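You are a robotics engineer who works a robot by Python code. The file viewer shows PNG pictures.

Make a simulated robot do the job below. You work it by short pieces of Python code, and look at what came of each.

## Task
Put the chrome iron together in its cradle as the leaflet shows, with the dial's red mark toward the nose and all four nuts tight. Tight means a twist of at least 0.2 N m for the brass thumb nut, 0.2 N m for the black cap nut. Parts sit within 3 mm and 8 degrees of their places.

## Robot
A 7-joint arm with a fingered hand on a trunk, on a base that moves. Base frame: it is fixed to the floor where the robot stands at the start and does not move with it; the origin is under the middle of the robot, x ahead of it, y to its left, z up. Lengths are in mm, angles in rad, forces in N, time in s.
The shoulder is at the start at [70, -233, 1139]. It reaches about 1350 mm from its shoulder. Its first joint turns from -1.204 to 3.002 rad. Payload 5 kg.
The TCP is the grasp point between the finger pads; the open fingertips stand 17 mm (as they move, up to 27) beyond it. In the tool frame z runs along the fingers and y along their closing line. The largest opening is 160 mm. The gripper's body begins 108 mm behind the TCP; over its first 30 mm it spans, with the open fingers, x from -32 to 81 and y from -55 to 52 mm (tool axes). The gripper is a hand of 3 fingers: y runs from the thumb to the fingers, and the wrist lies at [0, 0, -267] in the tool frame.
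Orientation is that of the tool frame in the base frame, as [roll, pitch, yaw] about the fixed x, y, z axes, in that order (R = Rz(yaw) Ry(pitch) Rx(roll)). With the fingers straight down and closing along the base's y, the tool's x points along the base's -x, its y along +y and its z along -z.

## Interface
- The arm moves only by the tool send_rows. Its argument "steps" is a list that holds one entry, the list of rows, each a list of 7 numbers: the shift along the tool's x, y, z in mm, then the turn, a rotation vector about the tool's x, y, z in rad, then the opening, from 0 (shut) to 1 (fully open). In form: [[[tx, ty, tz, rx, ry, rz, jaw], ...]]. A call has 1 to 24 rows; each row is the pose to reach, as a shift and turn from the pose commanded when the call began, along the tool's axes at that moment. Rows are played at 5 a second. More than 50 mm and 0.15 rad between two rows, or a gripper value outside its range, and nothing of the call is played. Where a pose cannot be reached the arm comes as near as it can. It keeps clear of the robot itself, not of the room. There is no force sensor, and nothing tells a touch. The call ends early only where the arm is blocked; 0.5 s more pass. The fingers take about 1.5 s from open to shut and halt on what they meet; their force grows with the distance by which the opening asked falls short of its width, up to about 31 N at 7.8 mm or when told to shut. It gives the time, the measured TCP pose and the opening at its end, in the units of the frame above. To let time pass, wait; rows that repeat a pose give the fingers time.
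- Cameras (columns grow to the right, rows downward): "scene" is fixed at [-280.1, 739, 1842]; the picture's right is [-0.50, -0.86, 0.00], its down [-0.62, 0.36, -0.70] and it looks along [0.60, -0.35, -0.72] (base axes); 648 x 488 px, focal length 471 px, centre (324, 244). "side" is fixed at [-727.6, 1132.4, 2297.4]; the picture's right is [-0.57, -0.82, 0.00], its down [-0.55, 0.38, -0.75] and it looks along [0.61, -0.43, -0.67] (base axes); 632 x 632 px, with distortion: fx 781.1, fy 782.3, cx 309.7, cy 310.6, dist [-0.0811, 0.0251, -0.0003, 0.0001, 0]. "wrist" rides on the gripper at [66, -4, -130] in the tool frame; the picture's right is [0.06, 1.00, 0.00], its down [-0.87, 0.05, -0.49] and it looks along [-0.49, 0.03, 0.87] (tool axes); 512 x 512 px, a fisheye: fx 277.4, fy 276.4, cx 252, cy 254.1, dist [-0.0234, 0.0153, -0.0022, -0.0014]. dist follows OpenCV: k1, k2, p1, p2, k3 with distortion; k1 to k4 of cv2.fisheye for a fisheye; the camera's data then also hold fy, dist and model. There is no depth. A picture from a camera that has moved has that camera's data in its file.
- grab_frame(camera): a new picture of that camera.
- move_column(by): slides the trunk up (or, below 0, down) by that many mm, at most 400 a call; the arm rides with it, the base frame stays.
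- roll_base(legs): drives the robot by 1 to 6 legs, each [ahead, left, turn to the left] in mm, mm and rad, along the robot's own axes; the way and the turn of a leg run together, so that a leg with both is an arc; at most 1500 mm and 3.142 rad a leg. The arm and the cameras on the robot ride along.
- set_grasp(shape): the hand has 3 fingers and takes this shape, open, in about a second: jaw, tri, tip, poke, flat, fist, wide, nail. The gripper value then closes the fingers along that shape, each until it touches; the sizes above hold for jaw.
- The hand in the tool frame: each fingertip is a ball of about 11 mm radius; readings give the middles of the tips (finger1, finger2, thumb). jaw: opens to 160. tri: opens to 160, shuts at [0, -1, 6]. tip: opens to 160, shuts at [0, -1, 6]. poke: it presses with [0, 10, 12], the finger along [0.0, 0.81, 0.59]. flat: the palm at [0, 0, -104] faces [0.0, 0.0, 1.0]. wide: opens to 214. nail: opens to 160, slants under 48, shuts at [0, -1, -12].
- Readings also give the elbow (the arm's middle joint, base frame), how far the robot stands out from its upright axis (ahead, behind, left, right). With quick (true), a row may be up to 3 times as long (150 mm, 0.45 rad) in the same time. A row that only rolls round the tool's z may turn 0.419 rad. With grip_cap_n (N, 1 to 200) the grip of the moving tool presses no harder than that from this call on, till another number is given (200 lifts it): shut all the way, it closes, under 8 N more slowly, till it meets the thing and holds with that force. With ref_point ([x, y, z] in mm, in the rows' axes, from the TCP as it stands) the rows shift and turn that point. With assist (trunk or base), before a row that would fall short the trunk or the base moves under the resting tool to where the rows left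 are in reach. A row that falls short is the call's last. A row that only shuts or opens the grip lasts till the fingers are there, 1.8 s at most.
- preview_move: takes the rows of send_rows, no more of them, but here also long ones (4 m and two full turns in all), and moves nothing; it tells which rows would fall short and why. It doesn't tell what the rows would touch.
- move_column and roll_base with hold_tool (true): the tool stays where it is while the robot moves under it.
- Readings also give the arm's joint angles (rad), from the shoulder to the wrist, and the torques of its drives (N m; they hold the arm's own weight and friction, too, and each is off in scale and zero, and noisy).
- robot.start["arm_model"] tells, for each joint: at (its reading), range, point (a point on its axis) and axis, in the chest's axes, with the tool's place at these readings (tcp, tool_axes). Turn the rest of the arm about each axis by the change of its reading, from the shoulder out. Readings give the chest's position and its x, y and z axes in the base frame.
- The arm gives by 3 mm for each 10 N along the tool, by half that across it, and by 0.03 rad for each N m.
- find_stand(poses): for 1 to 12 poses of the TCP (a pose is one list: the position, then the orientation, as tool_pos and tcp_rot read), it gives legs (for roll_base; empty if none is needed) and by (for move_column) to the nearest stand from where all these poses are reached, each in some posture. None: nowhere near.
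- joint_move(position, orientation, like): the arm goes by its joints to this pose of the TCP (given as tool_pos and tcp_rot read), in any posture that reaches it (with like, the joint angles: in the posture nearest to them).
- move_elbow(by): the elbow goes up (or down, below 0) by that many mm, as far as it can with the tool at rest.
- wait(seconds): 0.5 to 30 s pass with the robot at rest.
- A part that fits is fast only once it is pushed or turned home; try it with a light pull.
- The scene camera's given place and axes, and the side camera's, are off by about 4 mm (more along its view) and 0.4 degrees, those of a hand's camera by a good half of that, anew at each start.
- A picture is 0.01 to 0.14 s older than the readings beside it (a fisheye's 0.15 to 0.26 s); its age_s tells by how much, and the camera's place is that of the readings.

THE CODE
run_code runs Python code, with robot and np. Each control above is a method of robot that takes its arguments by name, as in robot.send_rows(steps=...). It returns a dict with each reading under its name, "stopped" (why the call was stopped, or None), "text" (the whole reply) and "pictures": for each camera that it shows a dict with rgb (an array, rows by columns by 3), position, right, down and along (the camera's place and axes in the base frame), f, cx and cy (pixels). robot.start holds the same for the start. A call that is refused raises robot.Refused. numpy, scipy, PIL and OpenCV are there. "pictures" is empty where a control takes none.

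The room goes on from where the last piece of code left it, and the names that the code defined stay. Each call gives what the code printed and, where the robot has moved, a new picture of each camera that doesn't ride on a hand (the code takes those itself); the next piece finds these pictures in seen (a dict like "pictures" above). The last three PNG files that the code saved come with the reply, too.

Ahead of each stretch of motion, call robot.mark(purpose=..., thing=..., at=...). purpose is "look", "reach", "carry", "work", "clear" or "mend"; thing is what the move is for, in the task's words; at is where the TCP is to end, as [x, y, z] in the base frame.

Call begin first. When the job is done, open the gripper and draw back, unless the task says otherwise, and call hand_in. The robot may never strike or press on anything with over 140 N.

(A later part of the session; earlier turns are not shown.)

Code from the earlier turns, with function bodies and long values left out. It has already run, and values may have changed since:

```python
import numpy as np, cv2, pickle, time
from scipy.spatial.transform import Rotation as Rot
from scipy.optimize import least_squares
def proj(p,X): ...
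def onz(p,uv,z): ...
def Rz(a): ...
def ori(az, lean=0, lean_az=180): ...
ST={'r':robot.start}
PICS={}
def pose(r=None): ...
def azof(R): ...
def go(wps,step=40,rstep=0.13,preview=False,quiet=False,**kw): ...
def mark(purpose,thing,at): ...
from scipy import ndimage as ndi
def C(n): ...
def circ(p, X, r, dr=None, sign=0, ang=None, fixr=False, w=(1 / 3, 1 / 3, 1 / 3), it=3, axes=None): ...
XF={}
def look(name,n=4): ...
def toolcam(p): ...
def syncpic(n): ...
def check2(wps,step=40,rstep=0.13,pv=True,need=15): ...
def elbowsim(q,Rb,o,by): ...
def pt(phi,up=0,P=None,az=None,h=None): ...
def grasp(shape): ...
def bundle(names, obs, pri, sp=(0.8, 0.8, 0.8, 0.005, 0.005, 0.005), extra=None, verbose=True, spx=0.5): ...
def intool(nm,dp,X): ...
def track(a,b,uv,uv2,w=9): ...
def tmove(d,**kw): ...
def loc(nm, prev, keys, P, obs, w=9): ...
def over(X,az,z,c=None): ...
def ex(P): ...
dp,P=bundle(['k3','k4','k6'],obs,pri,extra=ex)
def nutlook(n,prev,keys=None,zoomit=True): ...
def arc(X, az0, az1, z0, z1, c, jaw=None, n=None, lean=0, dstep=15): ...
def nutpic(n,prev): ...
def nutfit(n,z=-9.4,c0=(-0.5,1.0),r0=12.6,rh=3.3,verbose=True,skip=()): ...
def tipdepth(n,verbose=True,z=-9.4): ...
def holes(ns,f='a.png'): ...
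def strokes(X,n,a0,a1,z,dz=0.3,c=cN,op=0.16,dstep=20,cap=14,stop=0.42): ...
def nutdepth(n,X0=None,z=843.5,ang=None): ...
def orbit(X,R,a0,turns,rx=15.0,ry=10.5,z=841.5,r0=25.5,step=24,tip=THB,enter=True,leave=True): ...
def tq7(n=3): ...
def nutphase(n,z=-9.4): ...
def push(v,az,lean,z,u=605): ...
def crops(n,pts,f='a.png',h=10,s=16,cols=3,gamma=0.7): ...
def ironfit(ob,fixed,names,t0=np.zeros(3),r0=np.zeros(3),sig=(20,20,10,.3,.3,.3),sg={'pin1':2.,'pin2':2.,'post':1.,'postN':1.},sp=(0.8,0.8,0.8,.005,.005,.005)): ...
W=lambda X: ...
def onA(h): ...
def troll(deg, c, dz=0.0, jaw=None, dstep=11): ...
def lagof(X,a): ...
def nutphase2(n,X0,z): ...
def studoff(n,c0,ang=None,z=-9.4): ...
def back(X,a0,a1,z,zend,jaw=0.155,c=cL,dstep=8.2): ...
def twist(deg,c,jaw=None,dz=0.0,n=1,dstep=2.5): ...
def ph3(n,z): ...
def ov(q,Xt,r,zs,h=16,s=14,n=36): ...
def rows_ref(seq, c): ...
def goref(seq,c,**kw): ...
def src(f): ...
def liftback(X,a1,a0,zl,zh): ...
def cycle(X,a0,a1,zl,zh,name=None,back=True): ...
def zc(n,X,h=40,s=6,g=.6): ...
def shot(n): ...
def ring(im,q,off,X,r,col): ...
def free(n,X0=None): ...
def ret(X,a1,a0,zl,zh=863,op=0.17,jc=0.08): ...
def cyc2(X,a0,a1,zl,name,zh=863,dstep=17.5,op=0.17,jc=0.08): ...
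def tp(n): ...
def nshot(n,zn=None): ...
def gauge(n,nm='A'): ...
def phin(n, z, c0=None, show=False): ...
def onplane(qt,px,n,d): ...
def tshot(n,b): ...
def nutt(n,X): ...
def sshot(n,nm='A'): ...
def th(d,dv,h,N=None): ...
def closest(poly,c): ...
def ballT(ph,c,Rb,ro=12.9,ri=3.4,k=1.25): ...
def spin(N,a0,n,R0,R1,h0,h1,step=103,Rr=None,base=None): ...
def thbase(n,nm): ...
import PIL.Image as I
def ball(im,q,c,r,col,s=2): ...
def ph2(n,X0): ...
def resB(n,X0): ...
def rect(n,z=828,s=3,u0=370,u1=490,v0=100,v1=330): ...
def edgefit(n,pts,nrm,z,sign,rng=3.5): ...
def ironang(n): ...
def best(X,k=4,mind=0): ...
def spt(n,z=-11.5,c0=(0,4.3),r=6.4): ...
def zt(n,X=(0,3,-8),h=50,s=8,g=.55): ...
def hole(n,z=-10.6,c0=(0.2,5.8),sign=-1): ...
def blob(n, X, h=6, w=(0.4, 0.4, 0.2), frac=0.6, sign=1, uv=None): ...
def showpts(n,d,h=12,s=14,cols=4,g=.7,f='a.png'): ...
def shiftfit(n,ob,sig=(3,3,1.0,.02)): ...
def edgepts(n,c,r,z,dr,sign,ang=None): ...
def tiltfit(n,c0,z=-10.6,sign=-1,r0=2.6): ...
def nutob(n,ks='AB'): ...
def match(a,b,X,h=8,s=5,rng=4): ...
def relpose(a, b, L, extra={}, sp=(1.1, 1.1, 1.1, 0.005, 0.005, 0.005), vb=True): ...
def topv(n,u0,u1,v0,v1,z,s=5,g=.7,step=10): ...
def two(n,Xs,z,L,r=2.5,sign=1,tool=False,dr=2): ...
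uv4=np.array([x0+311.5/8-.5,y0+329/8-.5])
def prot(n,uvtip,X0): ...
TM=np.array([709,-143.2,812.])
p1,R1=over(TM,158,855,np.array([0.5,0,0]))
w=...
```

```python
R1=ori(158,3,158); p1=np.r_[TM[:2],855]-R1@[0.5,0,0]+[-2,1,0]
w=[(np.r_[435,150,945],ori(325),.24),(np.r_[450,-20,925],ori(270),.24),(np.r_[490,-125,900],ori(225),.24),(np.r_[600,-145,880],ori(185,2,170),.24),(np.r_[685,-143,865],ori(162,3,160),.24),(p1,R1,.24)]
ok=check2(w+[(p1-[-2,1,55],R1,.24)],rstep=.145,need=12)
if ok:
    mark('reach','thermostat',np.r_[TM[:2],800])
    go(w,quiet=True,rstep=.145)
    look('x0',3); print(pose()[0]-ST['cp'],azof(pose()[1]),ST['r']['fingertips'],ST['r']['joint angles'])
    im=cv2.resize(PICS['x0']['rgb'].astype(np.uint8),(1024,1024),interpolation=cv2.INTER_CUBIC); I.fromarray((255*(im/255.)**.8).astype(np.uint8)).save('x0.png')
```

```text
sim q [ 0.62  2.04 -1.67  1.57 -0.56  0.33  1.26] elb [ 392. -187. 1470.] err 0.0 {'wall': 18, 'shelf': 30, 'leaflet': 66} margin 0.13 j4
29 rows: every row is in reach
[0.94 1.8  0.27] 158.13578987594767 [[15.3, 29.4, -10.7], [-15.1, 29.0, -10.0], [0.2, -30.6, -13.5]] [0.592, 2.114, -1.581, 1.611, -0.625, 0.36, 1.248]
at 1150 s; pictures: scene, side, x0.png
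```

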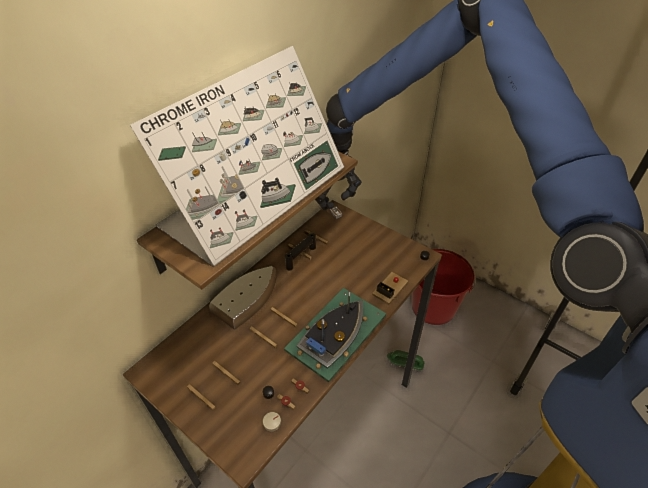

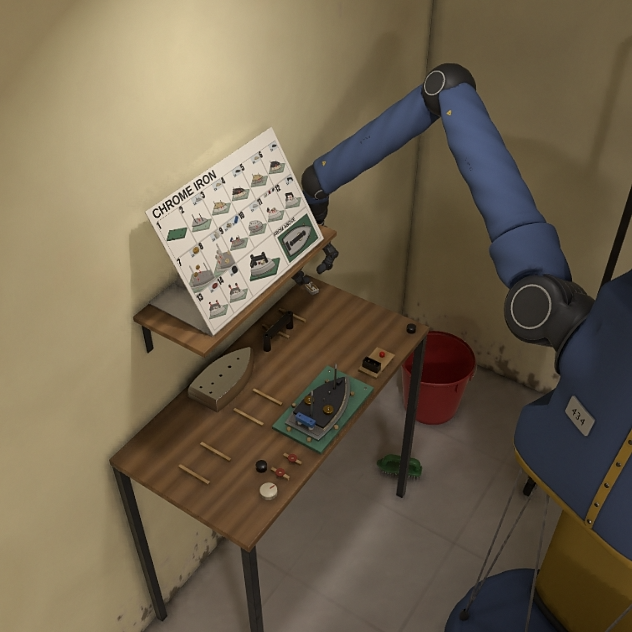

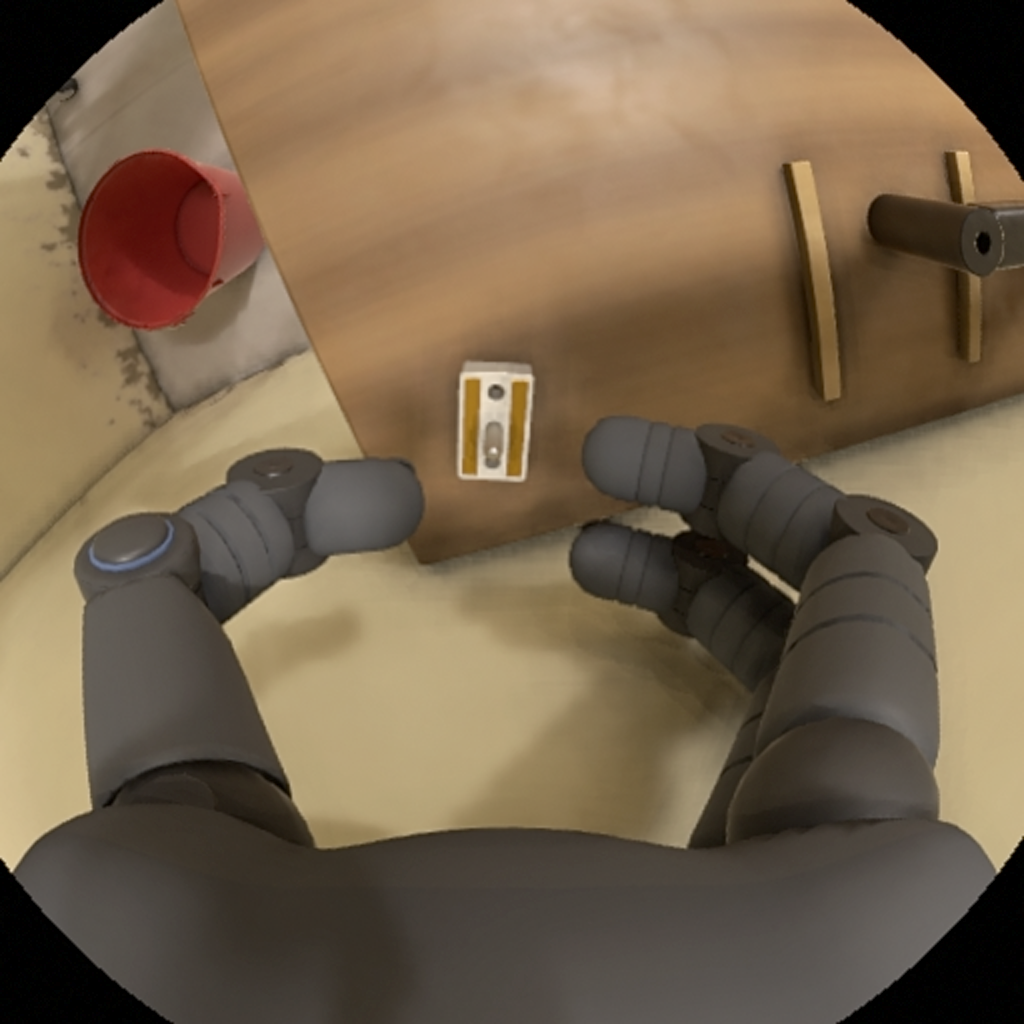

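```python
I.fromarray(np.hstack([topv(n,682,738,-170,-115,811,9,g=.9) for n in ['x0','k27','k26']])).save('a.png')
for z in [809,811,813]:
    print(z,[circ(C(n),[697,-138.5,z],2.5,dr=2.5,sign=1,it=6)[0][:2].round(1) for n in ['x0','k27','k26','k25']],[circ(C(n),[721,-148,z],2.5,dr=2.5,sign=1,it=6)[0][:2].round(1) for n in ['k27','k26','k25']])
I.fromarray(zc('x0',np.r_[TM[:2],811],h=42,s=11,g=.9)[0]).save('b.png')
```

```text
809 [array([ 698.3, -139.1]), array([ 698.6, -137.7]), array([ 700.7, -136.9]), array([ 698.8, -138.2])] [array([ 723.1, -147.6]), array([ 725.1, -146.7]), array([ 723.2, -147.8])]
811 [array([ 697.6, -138.8]), array([ 697.5, -138.4]), array([ 699.4, -137.8]), array([ 696.9, -138.7])] [array([ 721.6, -148.1]), array([ 723.4, -147.3]), array([ 720.9, -148.1])]
813 [array([ 696.9, -138.5]), array([ 696.3, -139.2]), array([ 698.1, -138.6]), array([ 695. , -139.2])] [array([ 720.1, -148.7]), array([ 721.7, -148. ]), array([ 718.6, -148.4])]
at 1150 s; pictures: a.png, b.png
```

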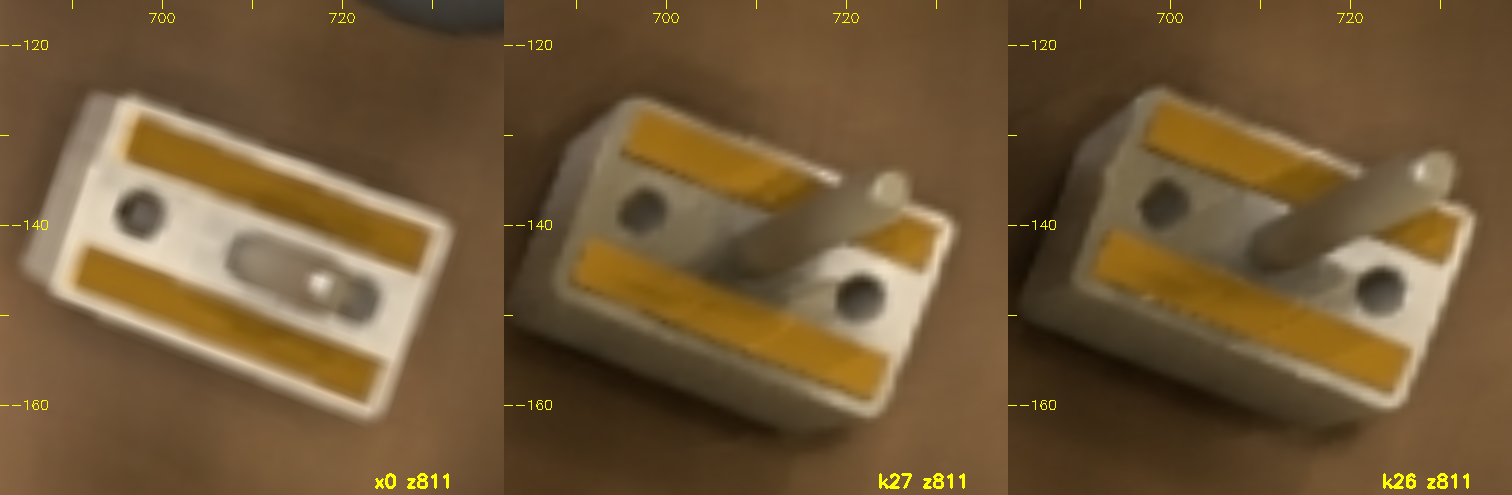

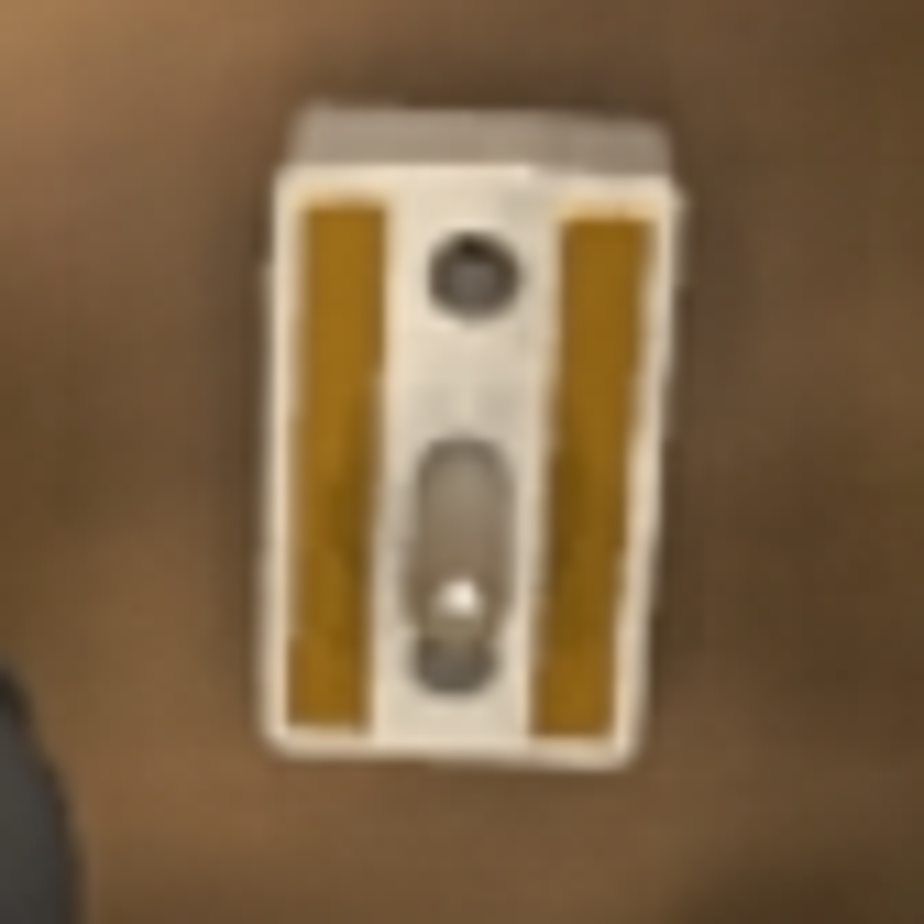

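```python
syncpic('x0'); TM=np.array([709.65,-143.65,811.]); R1=ori(158.1,3,158.1)
p1=TM-R1@np.array([0.5,0,-11.2]); print(p1)
go([(p1+[0,0,25],R1,.24),(p1+[0,0,5],R1,.24),(p1,R1,.24)],quiet=True)
look('x1',2); print(pose()[0]-ST['cp'],ST['r']['fingertips'],ST['r']['joint torques'])
print(circ(toolcam(PICS['x1']),[13.5,0,-12],2.5,dr=2.5,sign=1,it=6)[:2])
I.fromarray(zt('x1',X=(0,0,-8),h=70,s=6,g=.7)).save('a.png')
```

```text
[ 710.66 -144.05  799.84]
[-0.21 -0.12  0.36] [[15.1, 30.1, -12.0], [-15.1, 29.0, -10.0], [0.2, -30.6, -13.5]] [-5.37, 45.47, 9.25, -8.26, -0.05, -0.15, 0.1]
(array([ 13.47,   1.02, -12.  ]), np.float64(2.7528296857974954))
at 1152 s; pictures: scene, side, a.png
```

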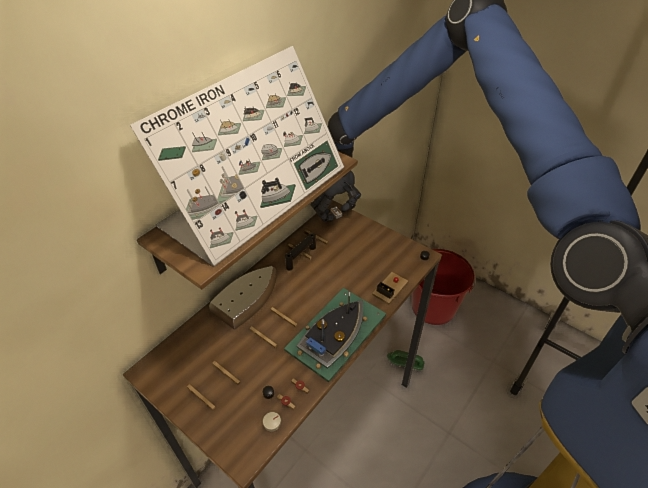

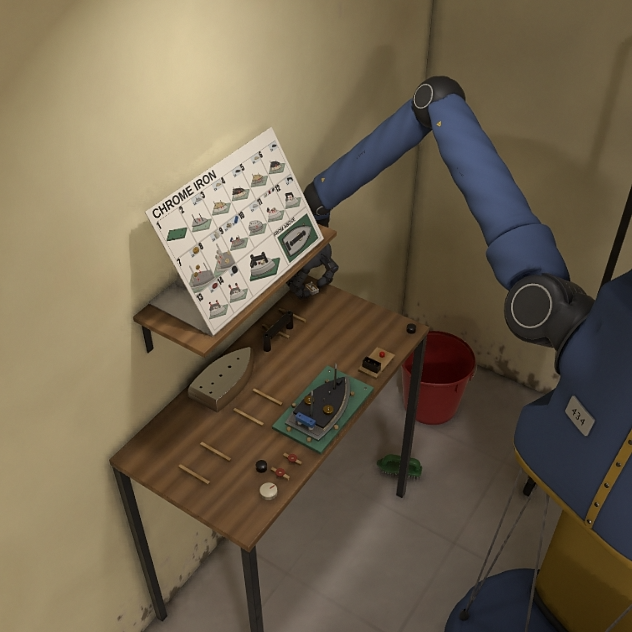

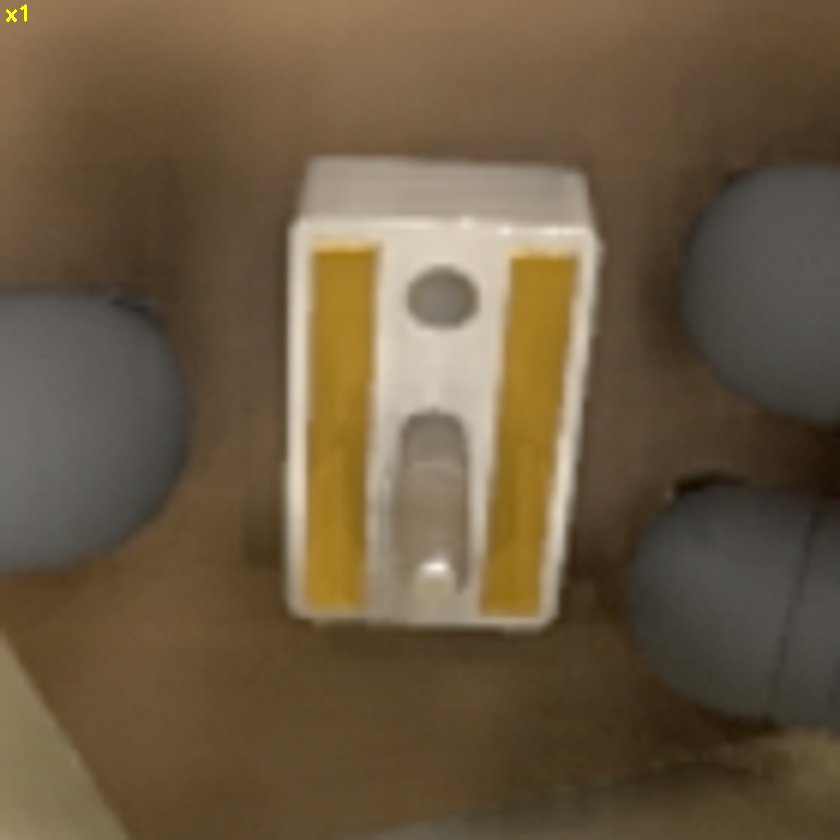

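```python
go([(None,None,0.)],quiet=True,grip_cap_n=6); print(ST['r']['fingertips'],ST['r']['opening'])
p0=ST['cp'].copy(); R0=ST['cR']; mark('carry','thermostat',[427.6,211,834])
go([(p0+[0,0,8],R0,0.),(p0+[-1,0,16],R0,0.),(p0+[-8,0,34],R0,0.)],quiet=True)
look('x2',3); print(ST['r']['fingertips'],ST['r']['opening'])
I.fromarray(np.hstack([zt(n,X=(0,0,-8),h=60,s=6,g=.7) for n in ['x1','x2']])).save('a.png')
```

```text
[[15.3, 19.1, -11.7], [-15.0, 20.1, -12.3], [0.0, -23.6, -12.8]] 20.4
[[15.3, 19.1, -11.7], [-15.0, 20.1, -12.3], [0.0, -23.6, -12.8]] 19.1
at 1155 s; pictures: scene, side, a.png
```

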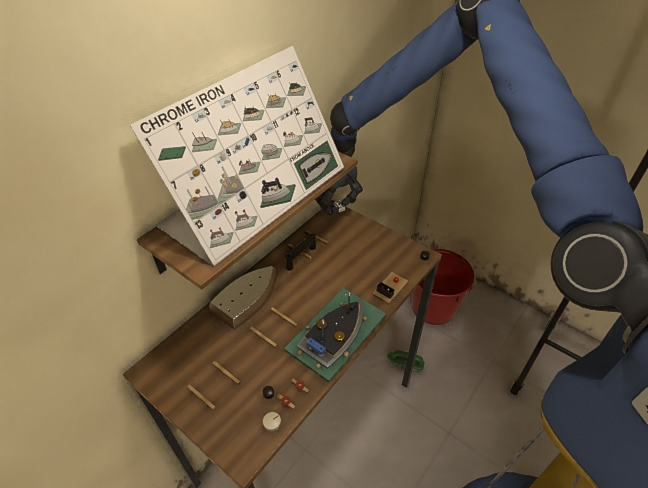

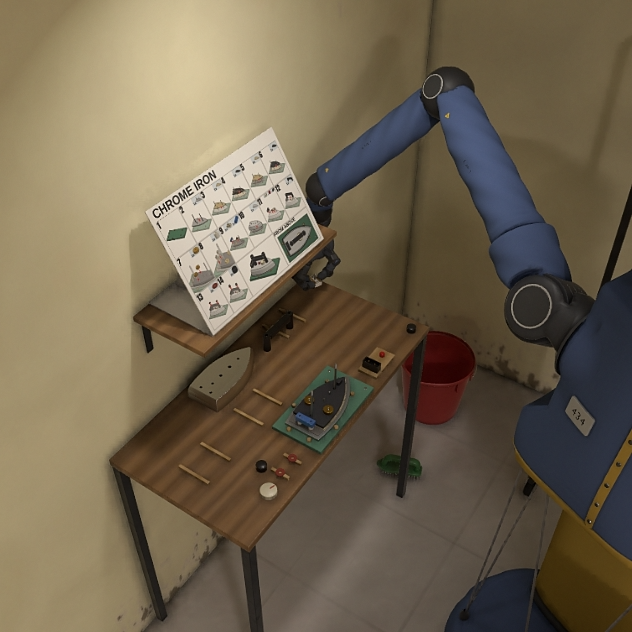

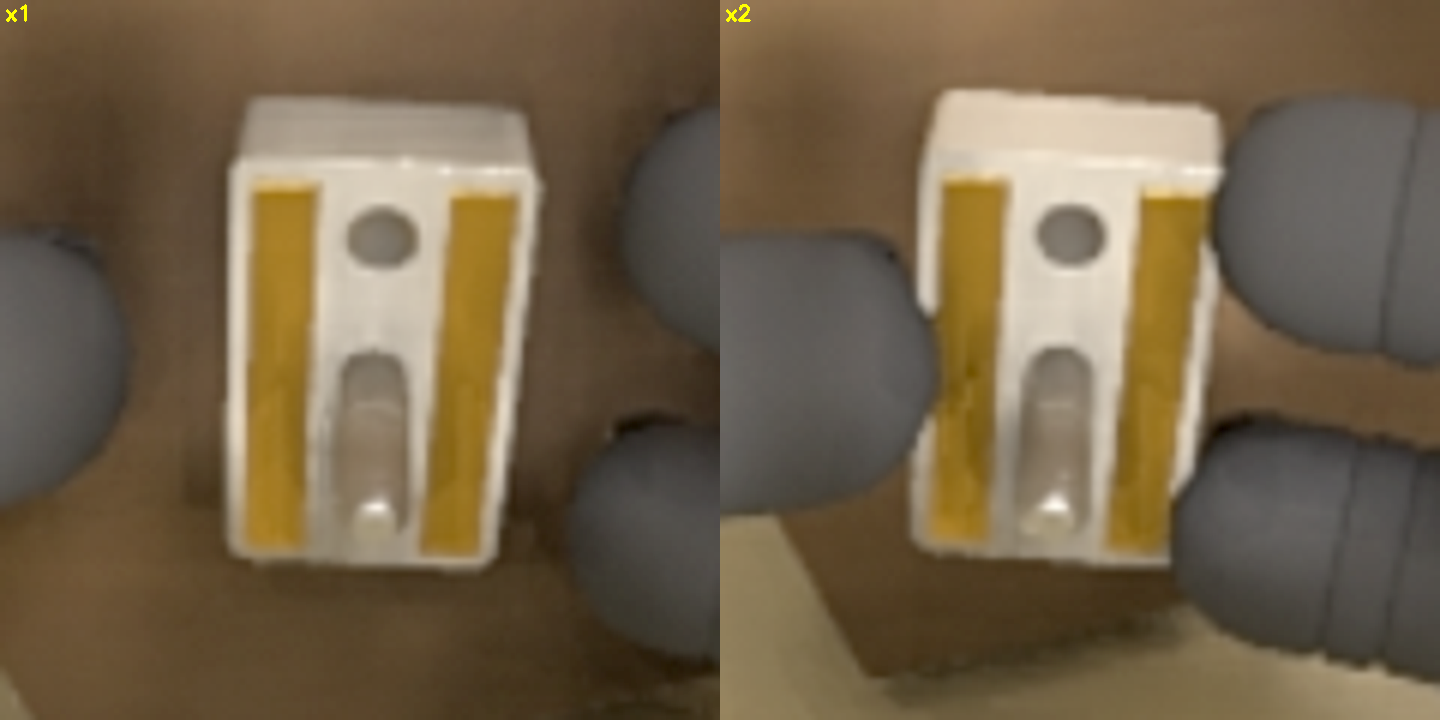

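```python
def zt2px(n,xy,X=(0,0,-8),h=60,s=6):
    u=np.ravel(proj(toolcam(PICS[n]),np.array(X,float))); return np.array([int(round(u[0]))-h,int(round(u[1]))-h])+np.array(xy,float)/s-.5
def ncc(a,b,uv,uv2,h=4,rng=3,s=4):
    def pt(n,u,hh):
        g=np.arange(-hh,hh+1e-6,1/s); A_,B_=np.meshgrid(g,g); im=PICS[n]['rgb'].astype(np.float32)
        return np.dstack([ndi.map_coordinates(im[...,c],[u[1]+B_,u[0]+A_],order=3) for c in range(3)]).astype(np.float32)
    r=cv2.matchTemplate(pt(b,uv2,h+rng),pt(a,uv,h),cv2.TM_CCOEFF_NORMED); j,i=np.unravel_index(r.argmax(),r.shape)
    if not(0<i<r.shape[1]-1 and 0<j<r.shape[0]-1): return None,0
    di=.5*(r[j,i-1]-r[j,i+1])/(r[j,i-1]-2*r[j,i]+r[j,i+1]); dj=.5*(r[j-1,i]-r[j+1,i])/(r[j-1,i]-2*r[j,i]+r[j+1,i])
    return np.array(uv2)+[(i+di)/s-rng,(j+dj)/s-rng],r.max()
q=C('x1'); hN=circ(q,[697.6,-138.8,811],2.6,dr=2,sign=1,it=6)[0]; ex=np.array([np.cos(np.radians(158.1)),np.sin(np.radians(158.1)),0]); cT=hN-13*ex; print(hN,cT)
FT=[]
for xy in [(253,185),(317,187),(452,195),(517,197),(247,547),(303,549),(422,551),(479,553)]:
    u=zt2px('x1',xy); FT.append((u,onz(q,u,811.2)[0],4))
FT.append((np.ravel(proj(q,hN)),hN,7))
for xy in [(253,101),(520,113)]:
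    u=zt2px('x1',xy); FT.append((u,onz(q,u,799.6)[0],4))
u=zt2px('x1',(375,522)); zs=np.arange(820,845,.1); zz=zs[np.argmin([np.linalg.norm(onz(q,u,z)[0][:2]-cT[:2]) for z in zs])]; FT.append((u,onz(q,u,zz)[0],5)); print('spindle top',FT[-1][1])
print([((X-cT)@np.c_[ex,np.cross([0,0,1],ex),[0,0,1]]).round(1).tolist() for _,X,_ in FT])
def inhand(a,b,FT,c,x0=np.zeros(6),vb=True):
    # rigid motion (tool frame) of the part between pictures a and b; returns map world(a)->tool(b)
    p,R=tp(a); qt=toolcam(PICS[b]); ct=R.T@(c-p); x=np.array(x0,float)
    M=lambda x,X:ct+x[:3]+Rot.from_rotvec(x[3:]).as_matrix()@(R.T@(np.array(X)-p)-ct)
    for it in range(2):
        o=[]
        for u,X,h in FT:
            u2,cc=ncc(a,b,u,np.ravel(proj(qt,M(x,X))),h=h)
            if u2 is not None and cc>.7: o.append((X,u2))
        s=least_squares(lambda x:np.concatenate([(np.ravel(proj(qt,M(x,X)))-u)/.25 for X,u in o]+[(x-x0)/np.array([5,5,2,.15,.15,.2])]),x,x_scale=[1,1,1,.02,.02,.02],loss='soft_l1'); x=s.x
    if vb: print(b,'n',len(o),'t',x[:3].round(2),'rot',np.degrees(x[3:]).round(1),'rms %.2f'%(s.fun[:-6].std()*.25))
    return (lambda X:M(x,X)),x
MT2,xT=inhand('x1','x2',FT,cT,[0,-2.6,0,0,0,.03])
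hb=[MT2(cT+s_*13*ex-[0,0,11.5]) for s_ in(1,-1)]; print(hb,MT2(cT+[0,0,1])-MT2(cT))
```

```text
[ 697.93 -138.06  811.  ] [ 709.99 -142.9   811.  ]
spindle top [ 710.06 -142.74  830.3 ]
[[17.2, 10.2, 0.2], [17.3, 5.3, 0.2], [17.3, -5.1, 0.2], [17.4, -10.1, 0.2], [-18.2, 10.0, 0.2], [-18.1, 5.0, 0.2], [-17.6, -5.4, 0.2], [-17.6, -10.5, 0.2], [13.0, 0.0, 0.0], [19.3, 11.0, -11.4], [19.6, -11.0, -11.4], [0.0, -0.2, 19.3]]
x2 n 11 t [ 0.24 -2.85 -0.1 ] rot [-0.1  0.2  1.5] rms 0.36
[array([14.18, -1.46, -0.22]), array([-11.76,  -2.13,   1.31])] [-0.06 -0.   -1.  ]
at 1155 s; pictures: none, as the robot has not moved
```

```python
syncpic('x2'); R1=ori(271.5,3.3,271.5); pm=np.array([428.3,209.5,839.3]); hm=(hb[0]+hb[1])/2
p1=pm-R1@hm+[-26,0,48]; print(p1)
w=[(np.r_[600,-146,860],ori(175,3,175),0.),(np.r_[490,-125,885],ori(205,3,205),0.),(np.r_[440,-10,925],ori(238,3,238),0.),(np.r_[412,110,945],ori(262,3.3,262),0.),(np.r_[p1[0],p1[1]-8,945],R1,0.),(np.r_[p1[:2],925],R1,0.),(p1,R1,0.)]
ok=check2(w,rstep=.145,need=12)
if ok:
    go(w,quiet=True,rstep=.145)
    look('x3',3); print(pose()[0]-ST['cp'],azof(pose()[1]),ST['r']['fingertips'],ST['r']['joint angles'])
    MT3,xT=inhand('x1','x3',FT,cT,xT)
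    im=cv2.resize(PICS['x3']['rgb'].astype(np.uint8),(1024,1024),interpolation=cv2.INTER_CUBIC); I.fromarray((255*(im/255.)**.8).astype(np.uint8)).save('x3.png')
```

```text
[400.47 210.63 887.91]
sim q [ 0.14  2.17 -0.91  2.41 -0.61 -0.05  0.04] elb [ 403.  -72. 1584.] err 0.0 {'wall': 45, 'shelf': 45, 'studs': 63, 'leaflet': 71} margin 0.07 j4
20 rows: every row is in reach
[ 3.48 -0.16 -1.81] 271.4201632926152 [[15.3, 19.1, -11.7], [-15.0, 20.1, -12.3], [0.4, -22.8, -13.7]] [0.155, 2.161, -0.923, 2.409, -0.609, -0.056, 0.038]
x3 n 9 t [ 0.04 -2.91  0.27] rot [ 2.  -0.9  1.4] rms 0.37
at 1160 s; pictures: scene, side, x3.png
```

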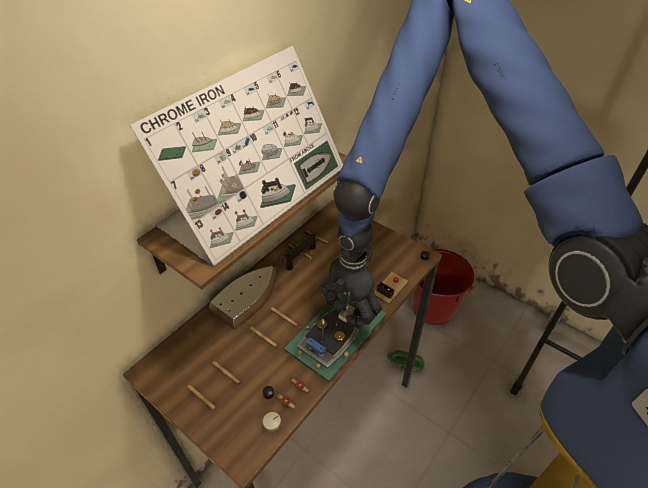

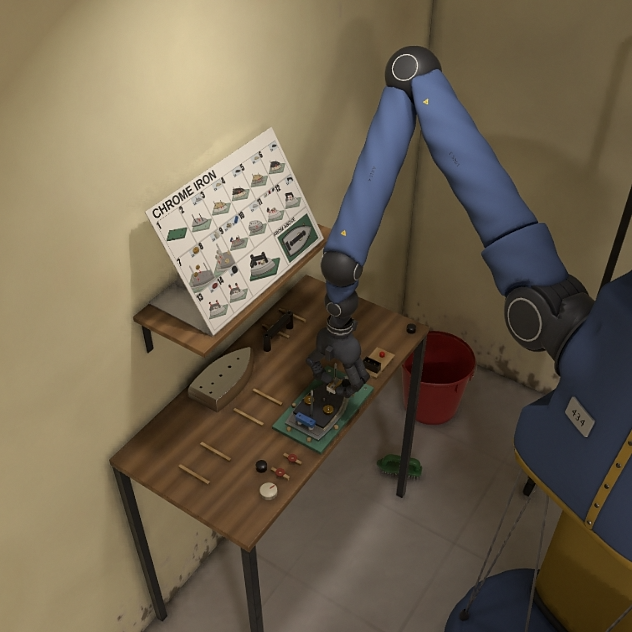

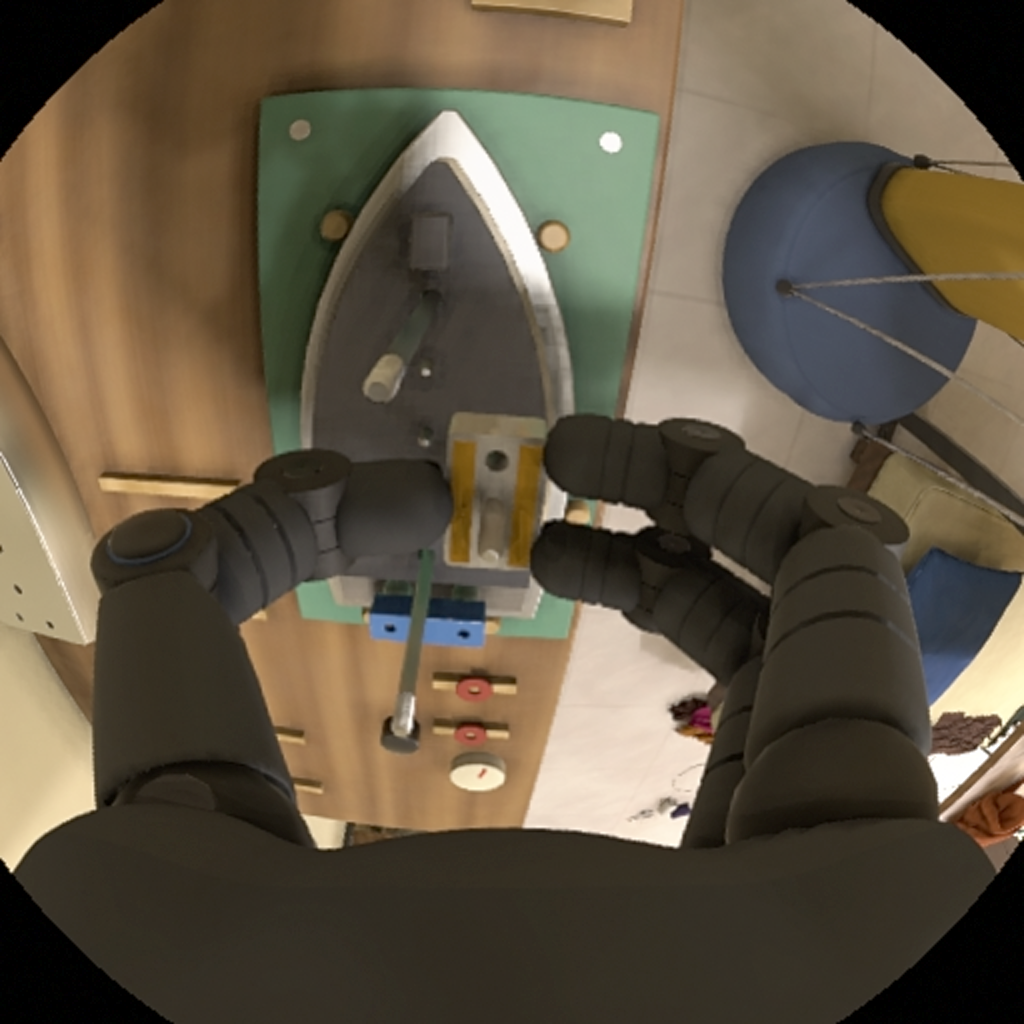

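```python
n='x3'; q=C(n); ob={'pin1':blob(n,None,uv=(212.5,219.5),frac=.4,h=5),'pin2':blob(n,None,uv=(212.5,185.5),frac=.4,h=5)}
showpts(n,ob,cols=2,s=20,h=12); print(ob,[onz(q,u,839.3)[0] for u in ob.values()])
I.fromarray(zt('x3',X=(0,-8,-8),h=70,s=6,g=.7)).save('b.png')
```

```text
{'pin1': array([212.34, 220.98]), 'pin2': array([212.6 , 185.68])} [array([429.3 , 221.93, 839.3 ]), array([429.73, 195.87, 839.3 ])]
at 1160 s; pictures: a.png, b.png
```

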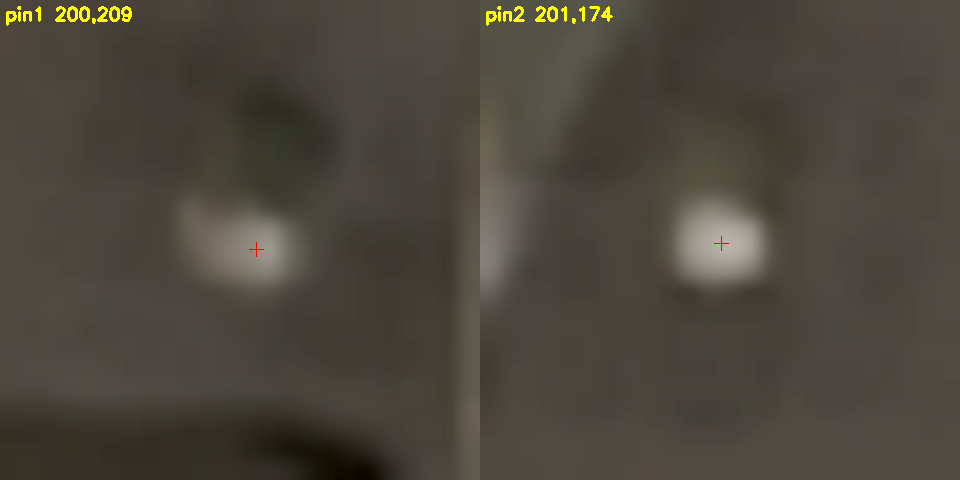

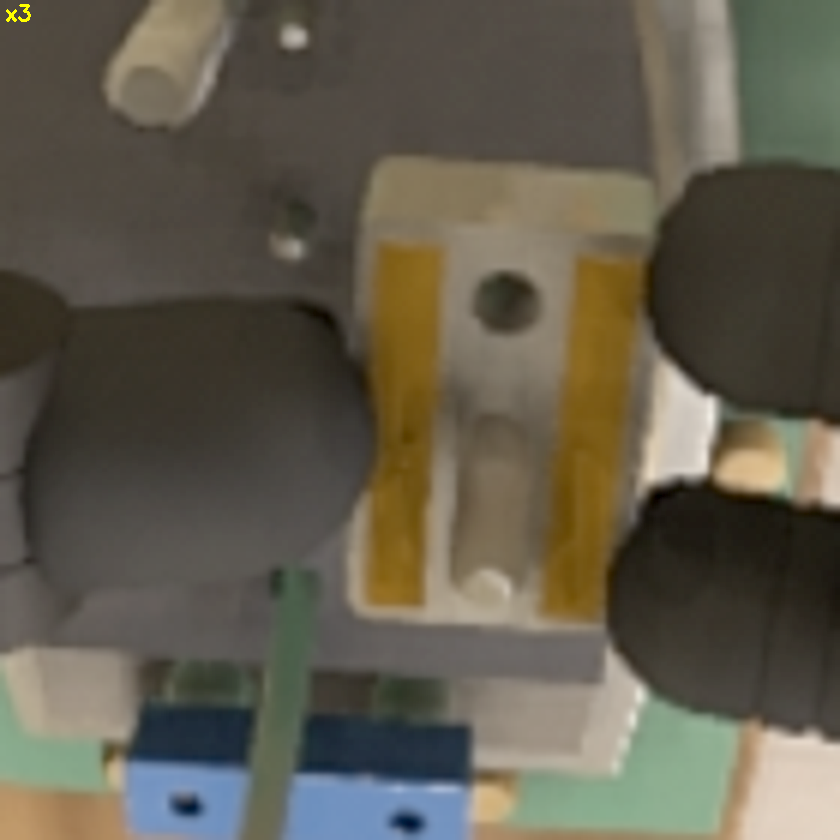

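```python
pins=np.array([[429.8,195.87,839.3],[429.5,221.9,839.3]]); syncpic('x3')
hb=np.array([(MT2(cT+s_*13*ex-[0,0,11.5])+MT3(cT+s_*13*ex-[0,0,11.5]))/2 for s_ in(1,-1)]); print(hb)
R0=ST['cR']; a1=np.degrees(np.arctan2(*(pins[0]-pins[1])[1::-1])); a2=np.degrees(np.arctan2(*(R0@(hb[0]-hb[1]))[1::-1])); print(a1,a2,R0@(hb[0]-hb[1]))
R1=Rz(a1-a2)@R0; p1=pins.mean(0)-R1@hb.mean(0)+[0,0,3]
go([(p1+[-8,0,26],R1,0.),(p1+[0,0,8],R1,0.),(p1,R1,0.)],quiet=True)
look('x4',3); print(pose()[0],pose()[0]-ST['cp'],ST['r']['fingertips'])
LM=[XF['pegNN'],XF['pegNF'],XF['scrN'],XF['scrF'],[428.5,103,820,9],[357,99,810,6],[498.7,99,810,6],[429,152,836,12],[410,309,846,6],[443,309,846,6],[399.5,387.6,807,12],[357,349,810,6],[428,61,810,6]]
f=relpose('x3','x4',LM); print([f(X) for X in pins])
im=cv2.resize(PICS['x4']['rgb'].astype(np.uint8),(1024,1024),interpolation=cv2.INTER_CUBIC); I.fromarray((255*(im/255.)**.8).astype(np.uint8)).save('x4.png')
```

```text
[[ 13.98  -1.7    0.09]
 [-11.97  -2.39   1.38]]
-89.33968602158131 -90.10280038368569 [ -0.05 -26.    -0.29]
[427.76 209.92 844.7 ] [0.19 0.15 1.6 ] [[15.3, 19.1, -11.7], [-15.0, 20.1, -12.3], [0.4, -22.8, -13.7]]
dp [ 0.5  -1.47 -1.42] [0.01 0.28 0.04] res [[-0.5, 0.4], [-0.2, -0.5], [-0.3, 0.1], [0.2, 0.2], [0.9, -0.3], [0.7, 0.9], [-0.2, 0.0], [-2.3, -0.5], [-0.1, -0.3], [0.2, 0.1], [0.1, 0.3], [2.6, -0.3]] [0.94, 0.91, 0.99, 0.88, 0.89, 0.64, 0.92, 0.76, 0.98, 0.98, 0.9, 0.99]
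[array([12.83, -1.05,  3.26]), array([-13.15,  -1.8 ,   4.73])]
at 1162 s; pictures: scene, side, x4.png
```

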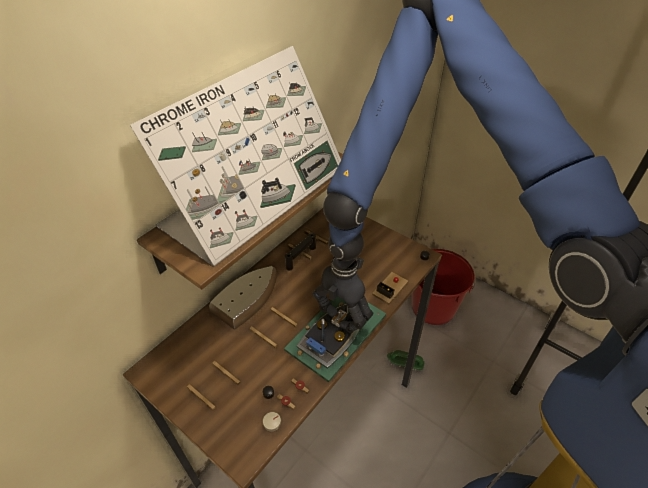

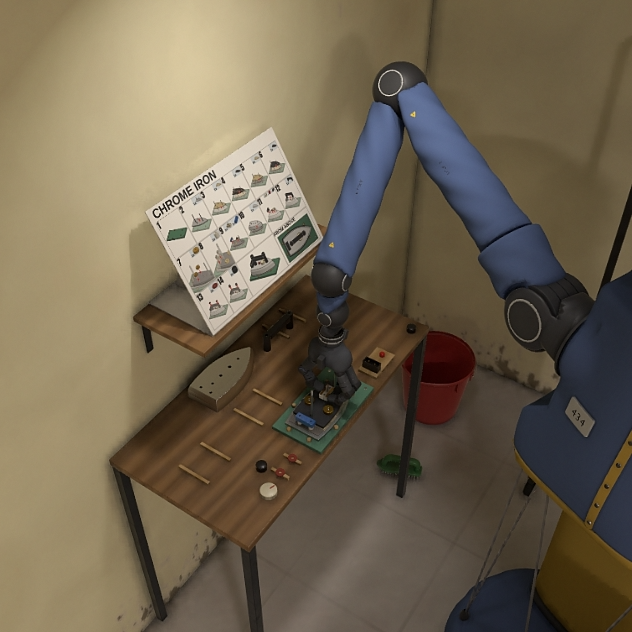

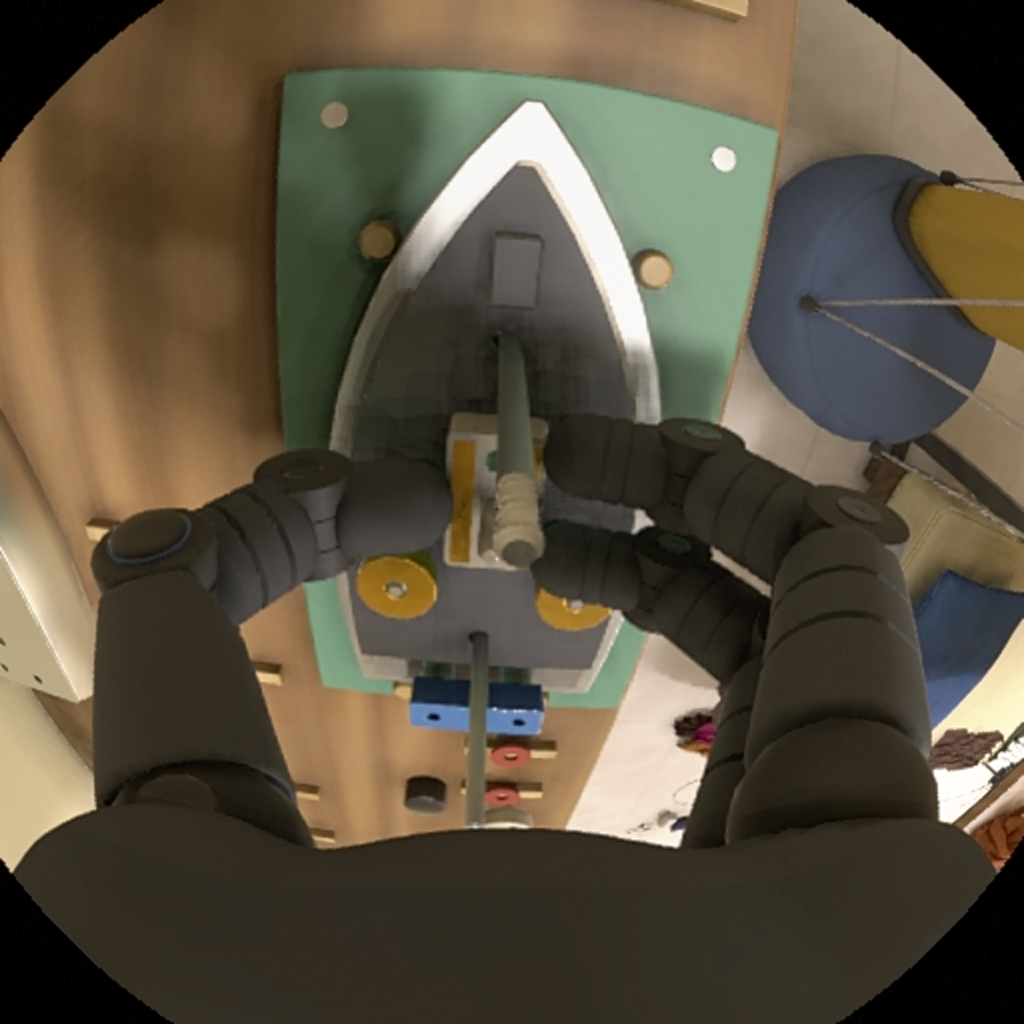

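```python
R1=ST['cR']; p1=ST['cp']+R1@[-1.35,0.6,0]
go([(p1+[0,0,-1],R1,0.),(p1+[0,0,-3.5],R1,0.),(p1+[0,0,-6.5],R1,0.),(p1+[0,0,-9.5],R1,0.)],quiet=True)
look('x5',3); print(pose()[0],pose()[0]-ST['cp'],ST['r']['fingertips'],ST['r']['joint torques'])
f=relpose('x3','x5',LM); print([f(X) for X in pins])
I.fromarray(np.hstack([zt(n,X=(0,0,-8),h=60,s=6,g=.7) for n in ['x4','x5']])).save('a.png')
```

```text
[426.13 210.98 834.6 ] [-0.79 -0.11  0.92] [[15.3, 19.1, -11.7], [-14.9, 17.3, -11.5], [0.4, -22.8, -13.7]] [9.1, 40.85, 8.99, 1.62, 0.06, 0.65, 0.09]
dp [ 0.81 -1.29 -1.  ] [-0.05  0.35  0.15] res [[-0.4, 0.6], [-0.1, -0.6], [-0.4, 0.3], [-0.0, 0.4], [1.1, -0.4], [0.8, 1.2], [-0.1, 0.0], [-2.6, -1.6], [-0.2, -0.3], [0.2, 0.1], [0.2, 0.1], [2.9, -0.1]] [0.95, 0.95, 0.98, 0.89, 0.89, 0.64, 0.94, 0.78, 0.99, 0.96, 0.84, 0.99]
[array([13.58, -2.28, -6.46]), array([-12.4 ,  -3.03,  -5.03])]
at 1163 s; pictures: scene, side, a.png
```

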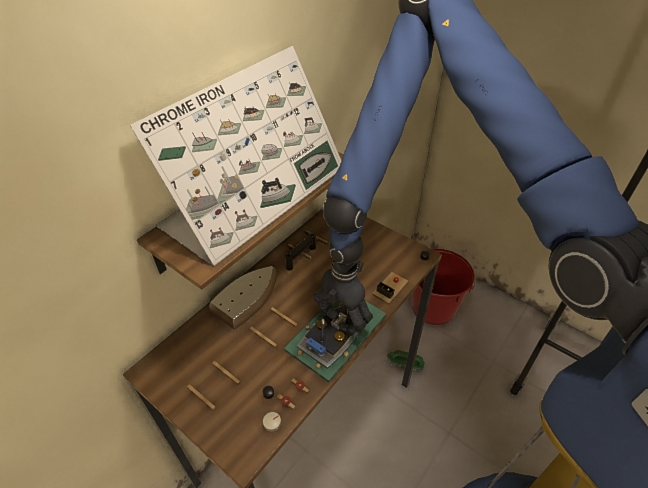

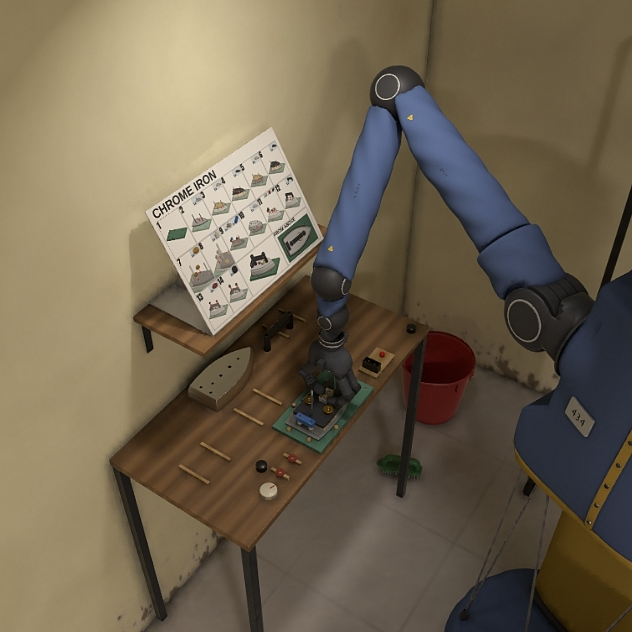

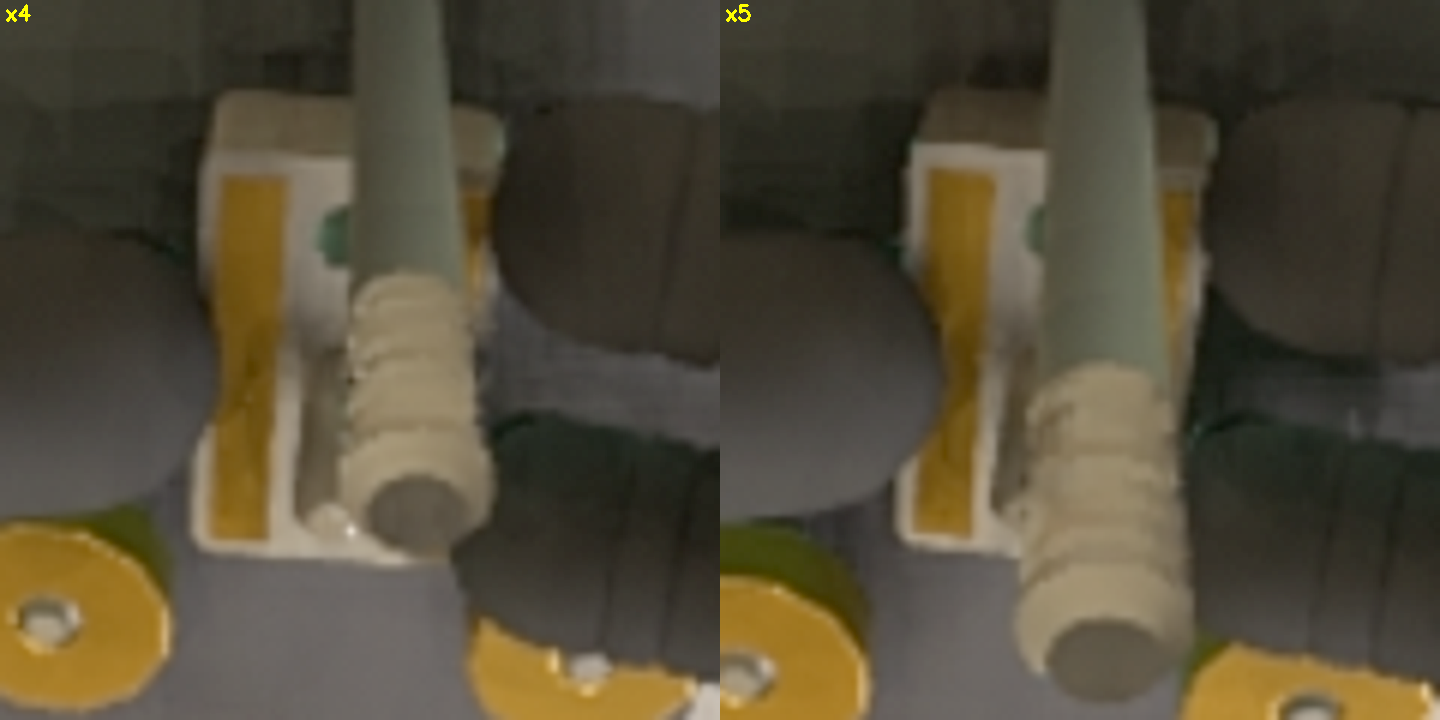

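```python
mark('clear','thermostat',ST['cp']+[0,0,110])
go([(ST['cp']+[0,0,-1],None,0.)],quiet=True)
go([(None,None,0.23)],quiet=True)
go([(ST['cp']+[0,0,15],None,0.25),(ST['cp']+[-22,0,50],ori(271),0.4)],quiet=True)
look('x6',3); print(pose()[0],ST['r']['fingertips'])
im=cv2.resize(PICS['x6']['rgb'].astype(np.uint8),(1024,1024),interpolation=cv2.INTER_CUBIC); I.fromarray((255*(im/255.)**.8).astype(np.uint8)).save('x6.png')
I.fromarray(topv('x6',380,480,180,330,842,6,g=.7)).save('a.png')
print(ph2('x6',P['A']),ph2('x6',P['B']),ph2('x5',P['A']),ph2('x5',P['B']))
```

```text
[404.1  209.76 884.2 ] [[14.0, 42.5, 1.0], [-15.6, 42.8, 0.2], [0.0, -44.1, -0.8]]
   -         8.7(180)  15.4(180)    -
at 1167 s; pictures: scene, side, x6.png, a.png
```

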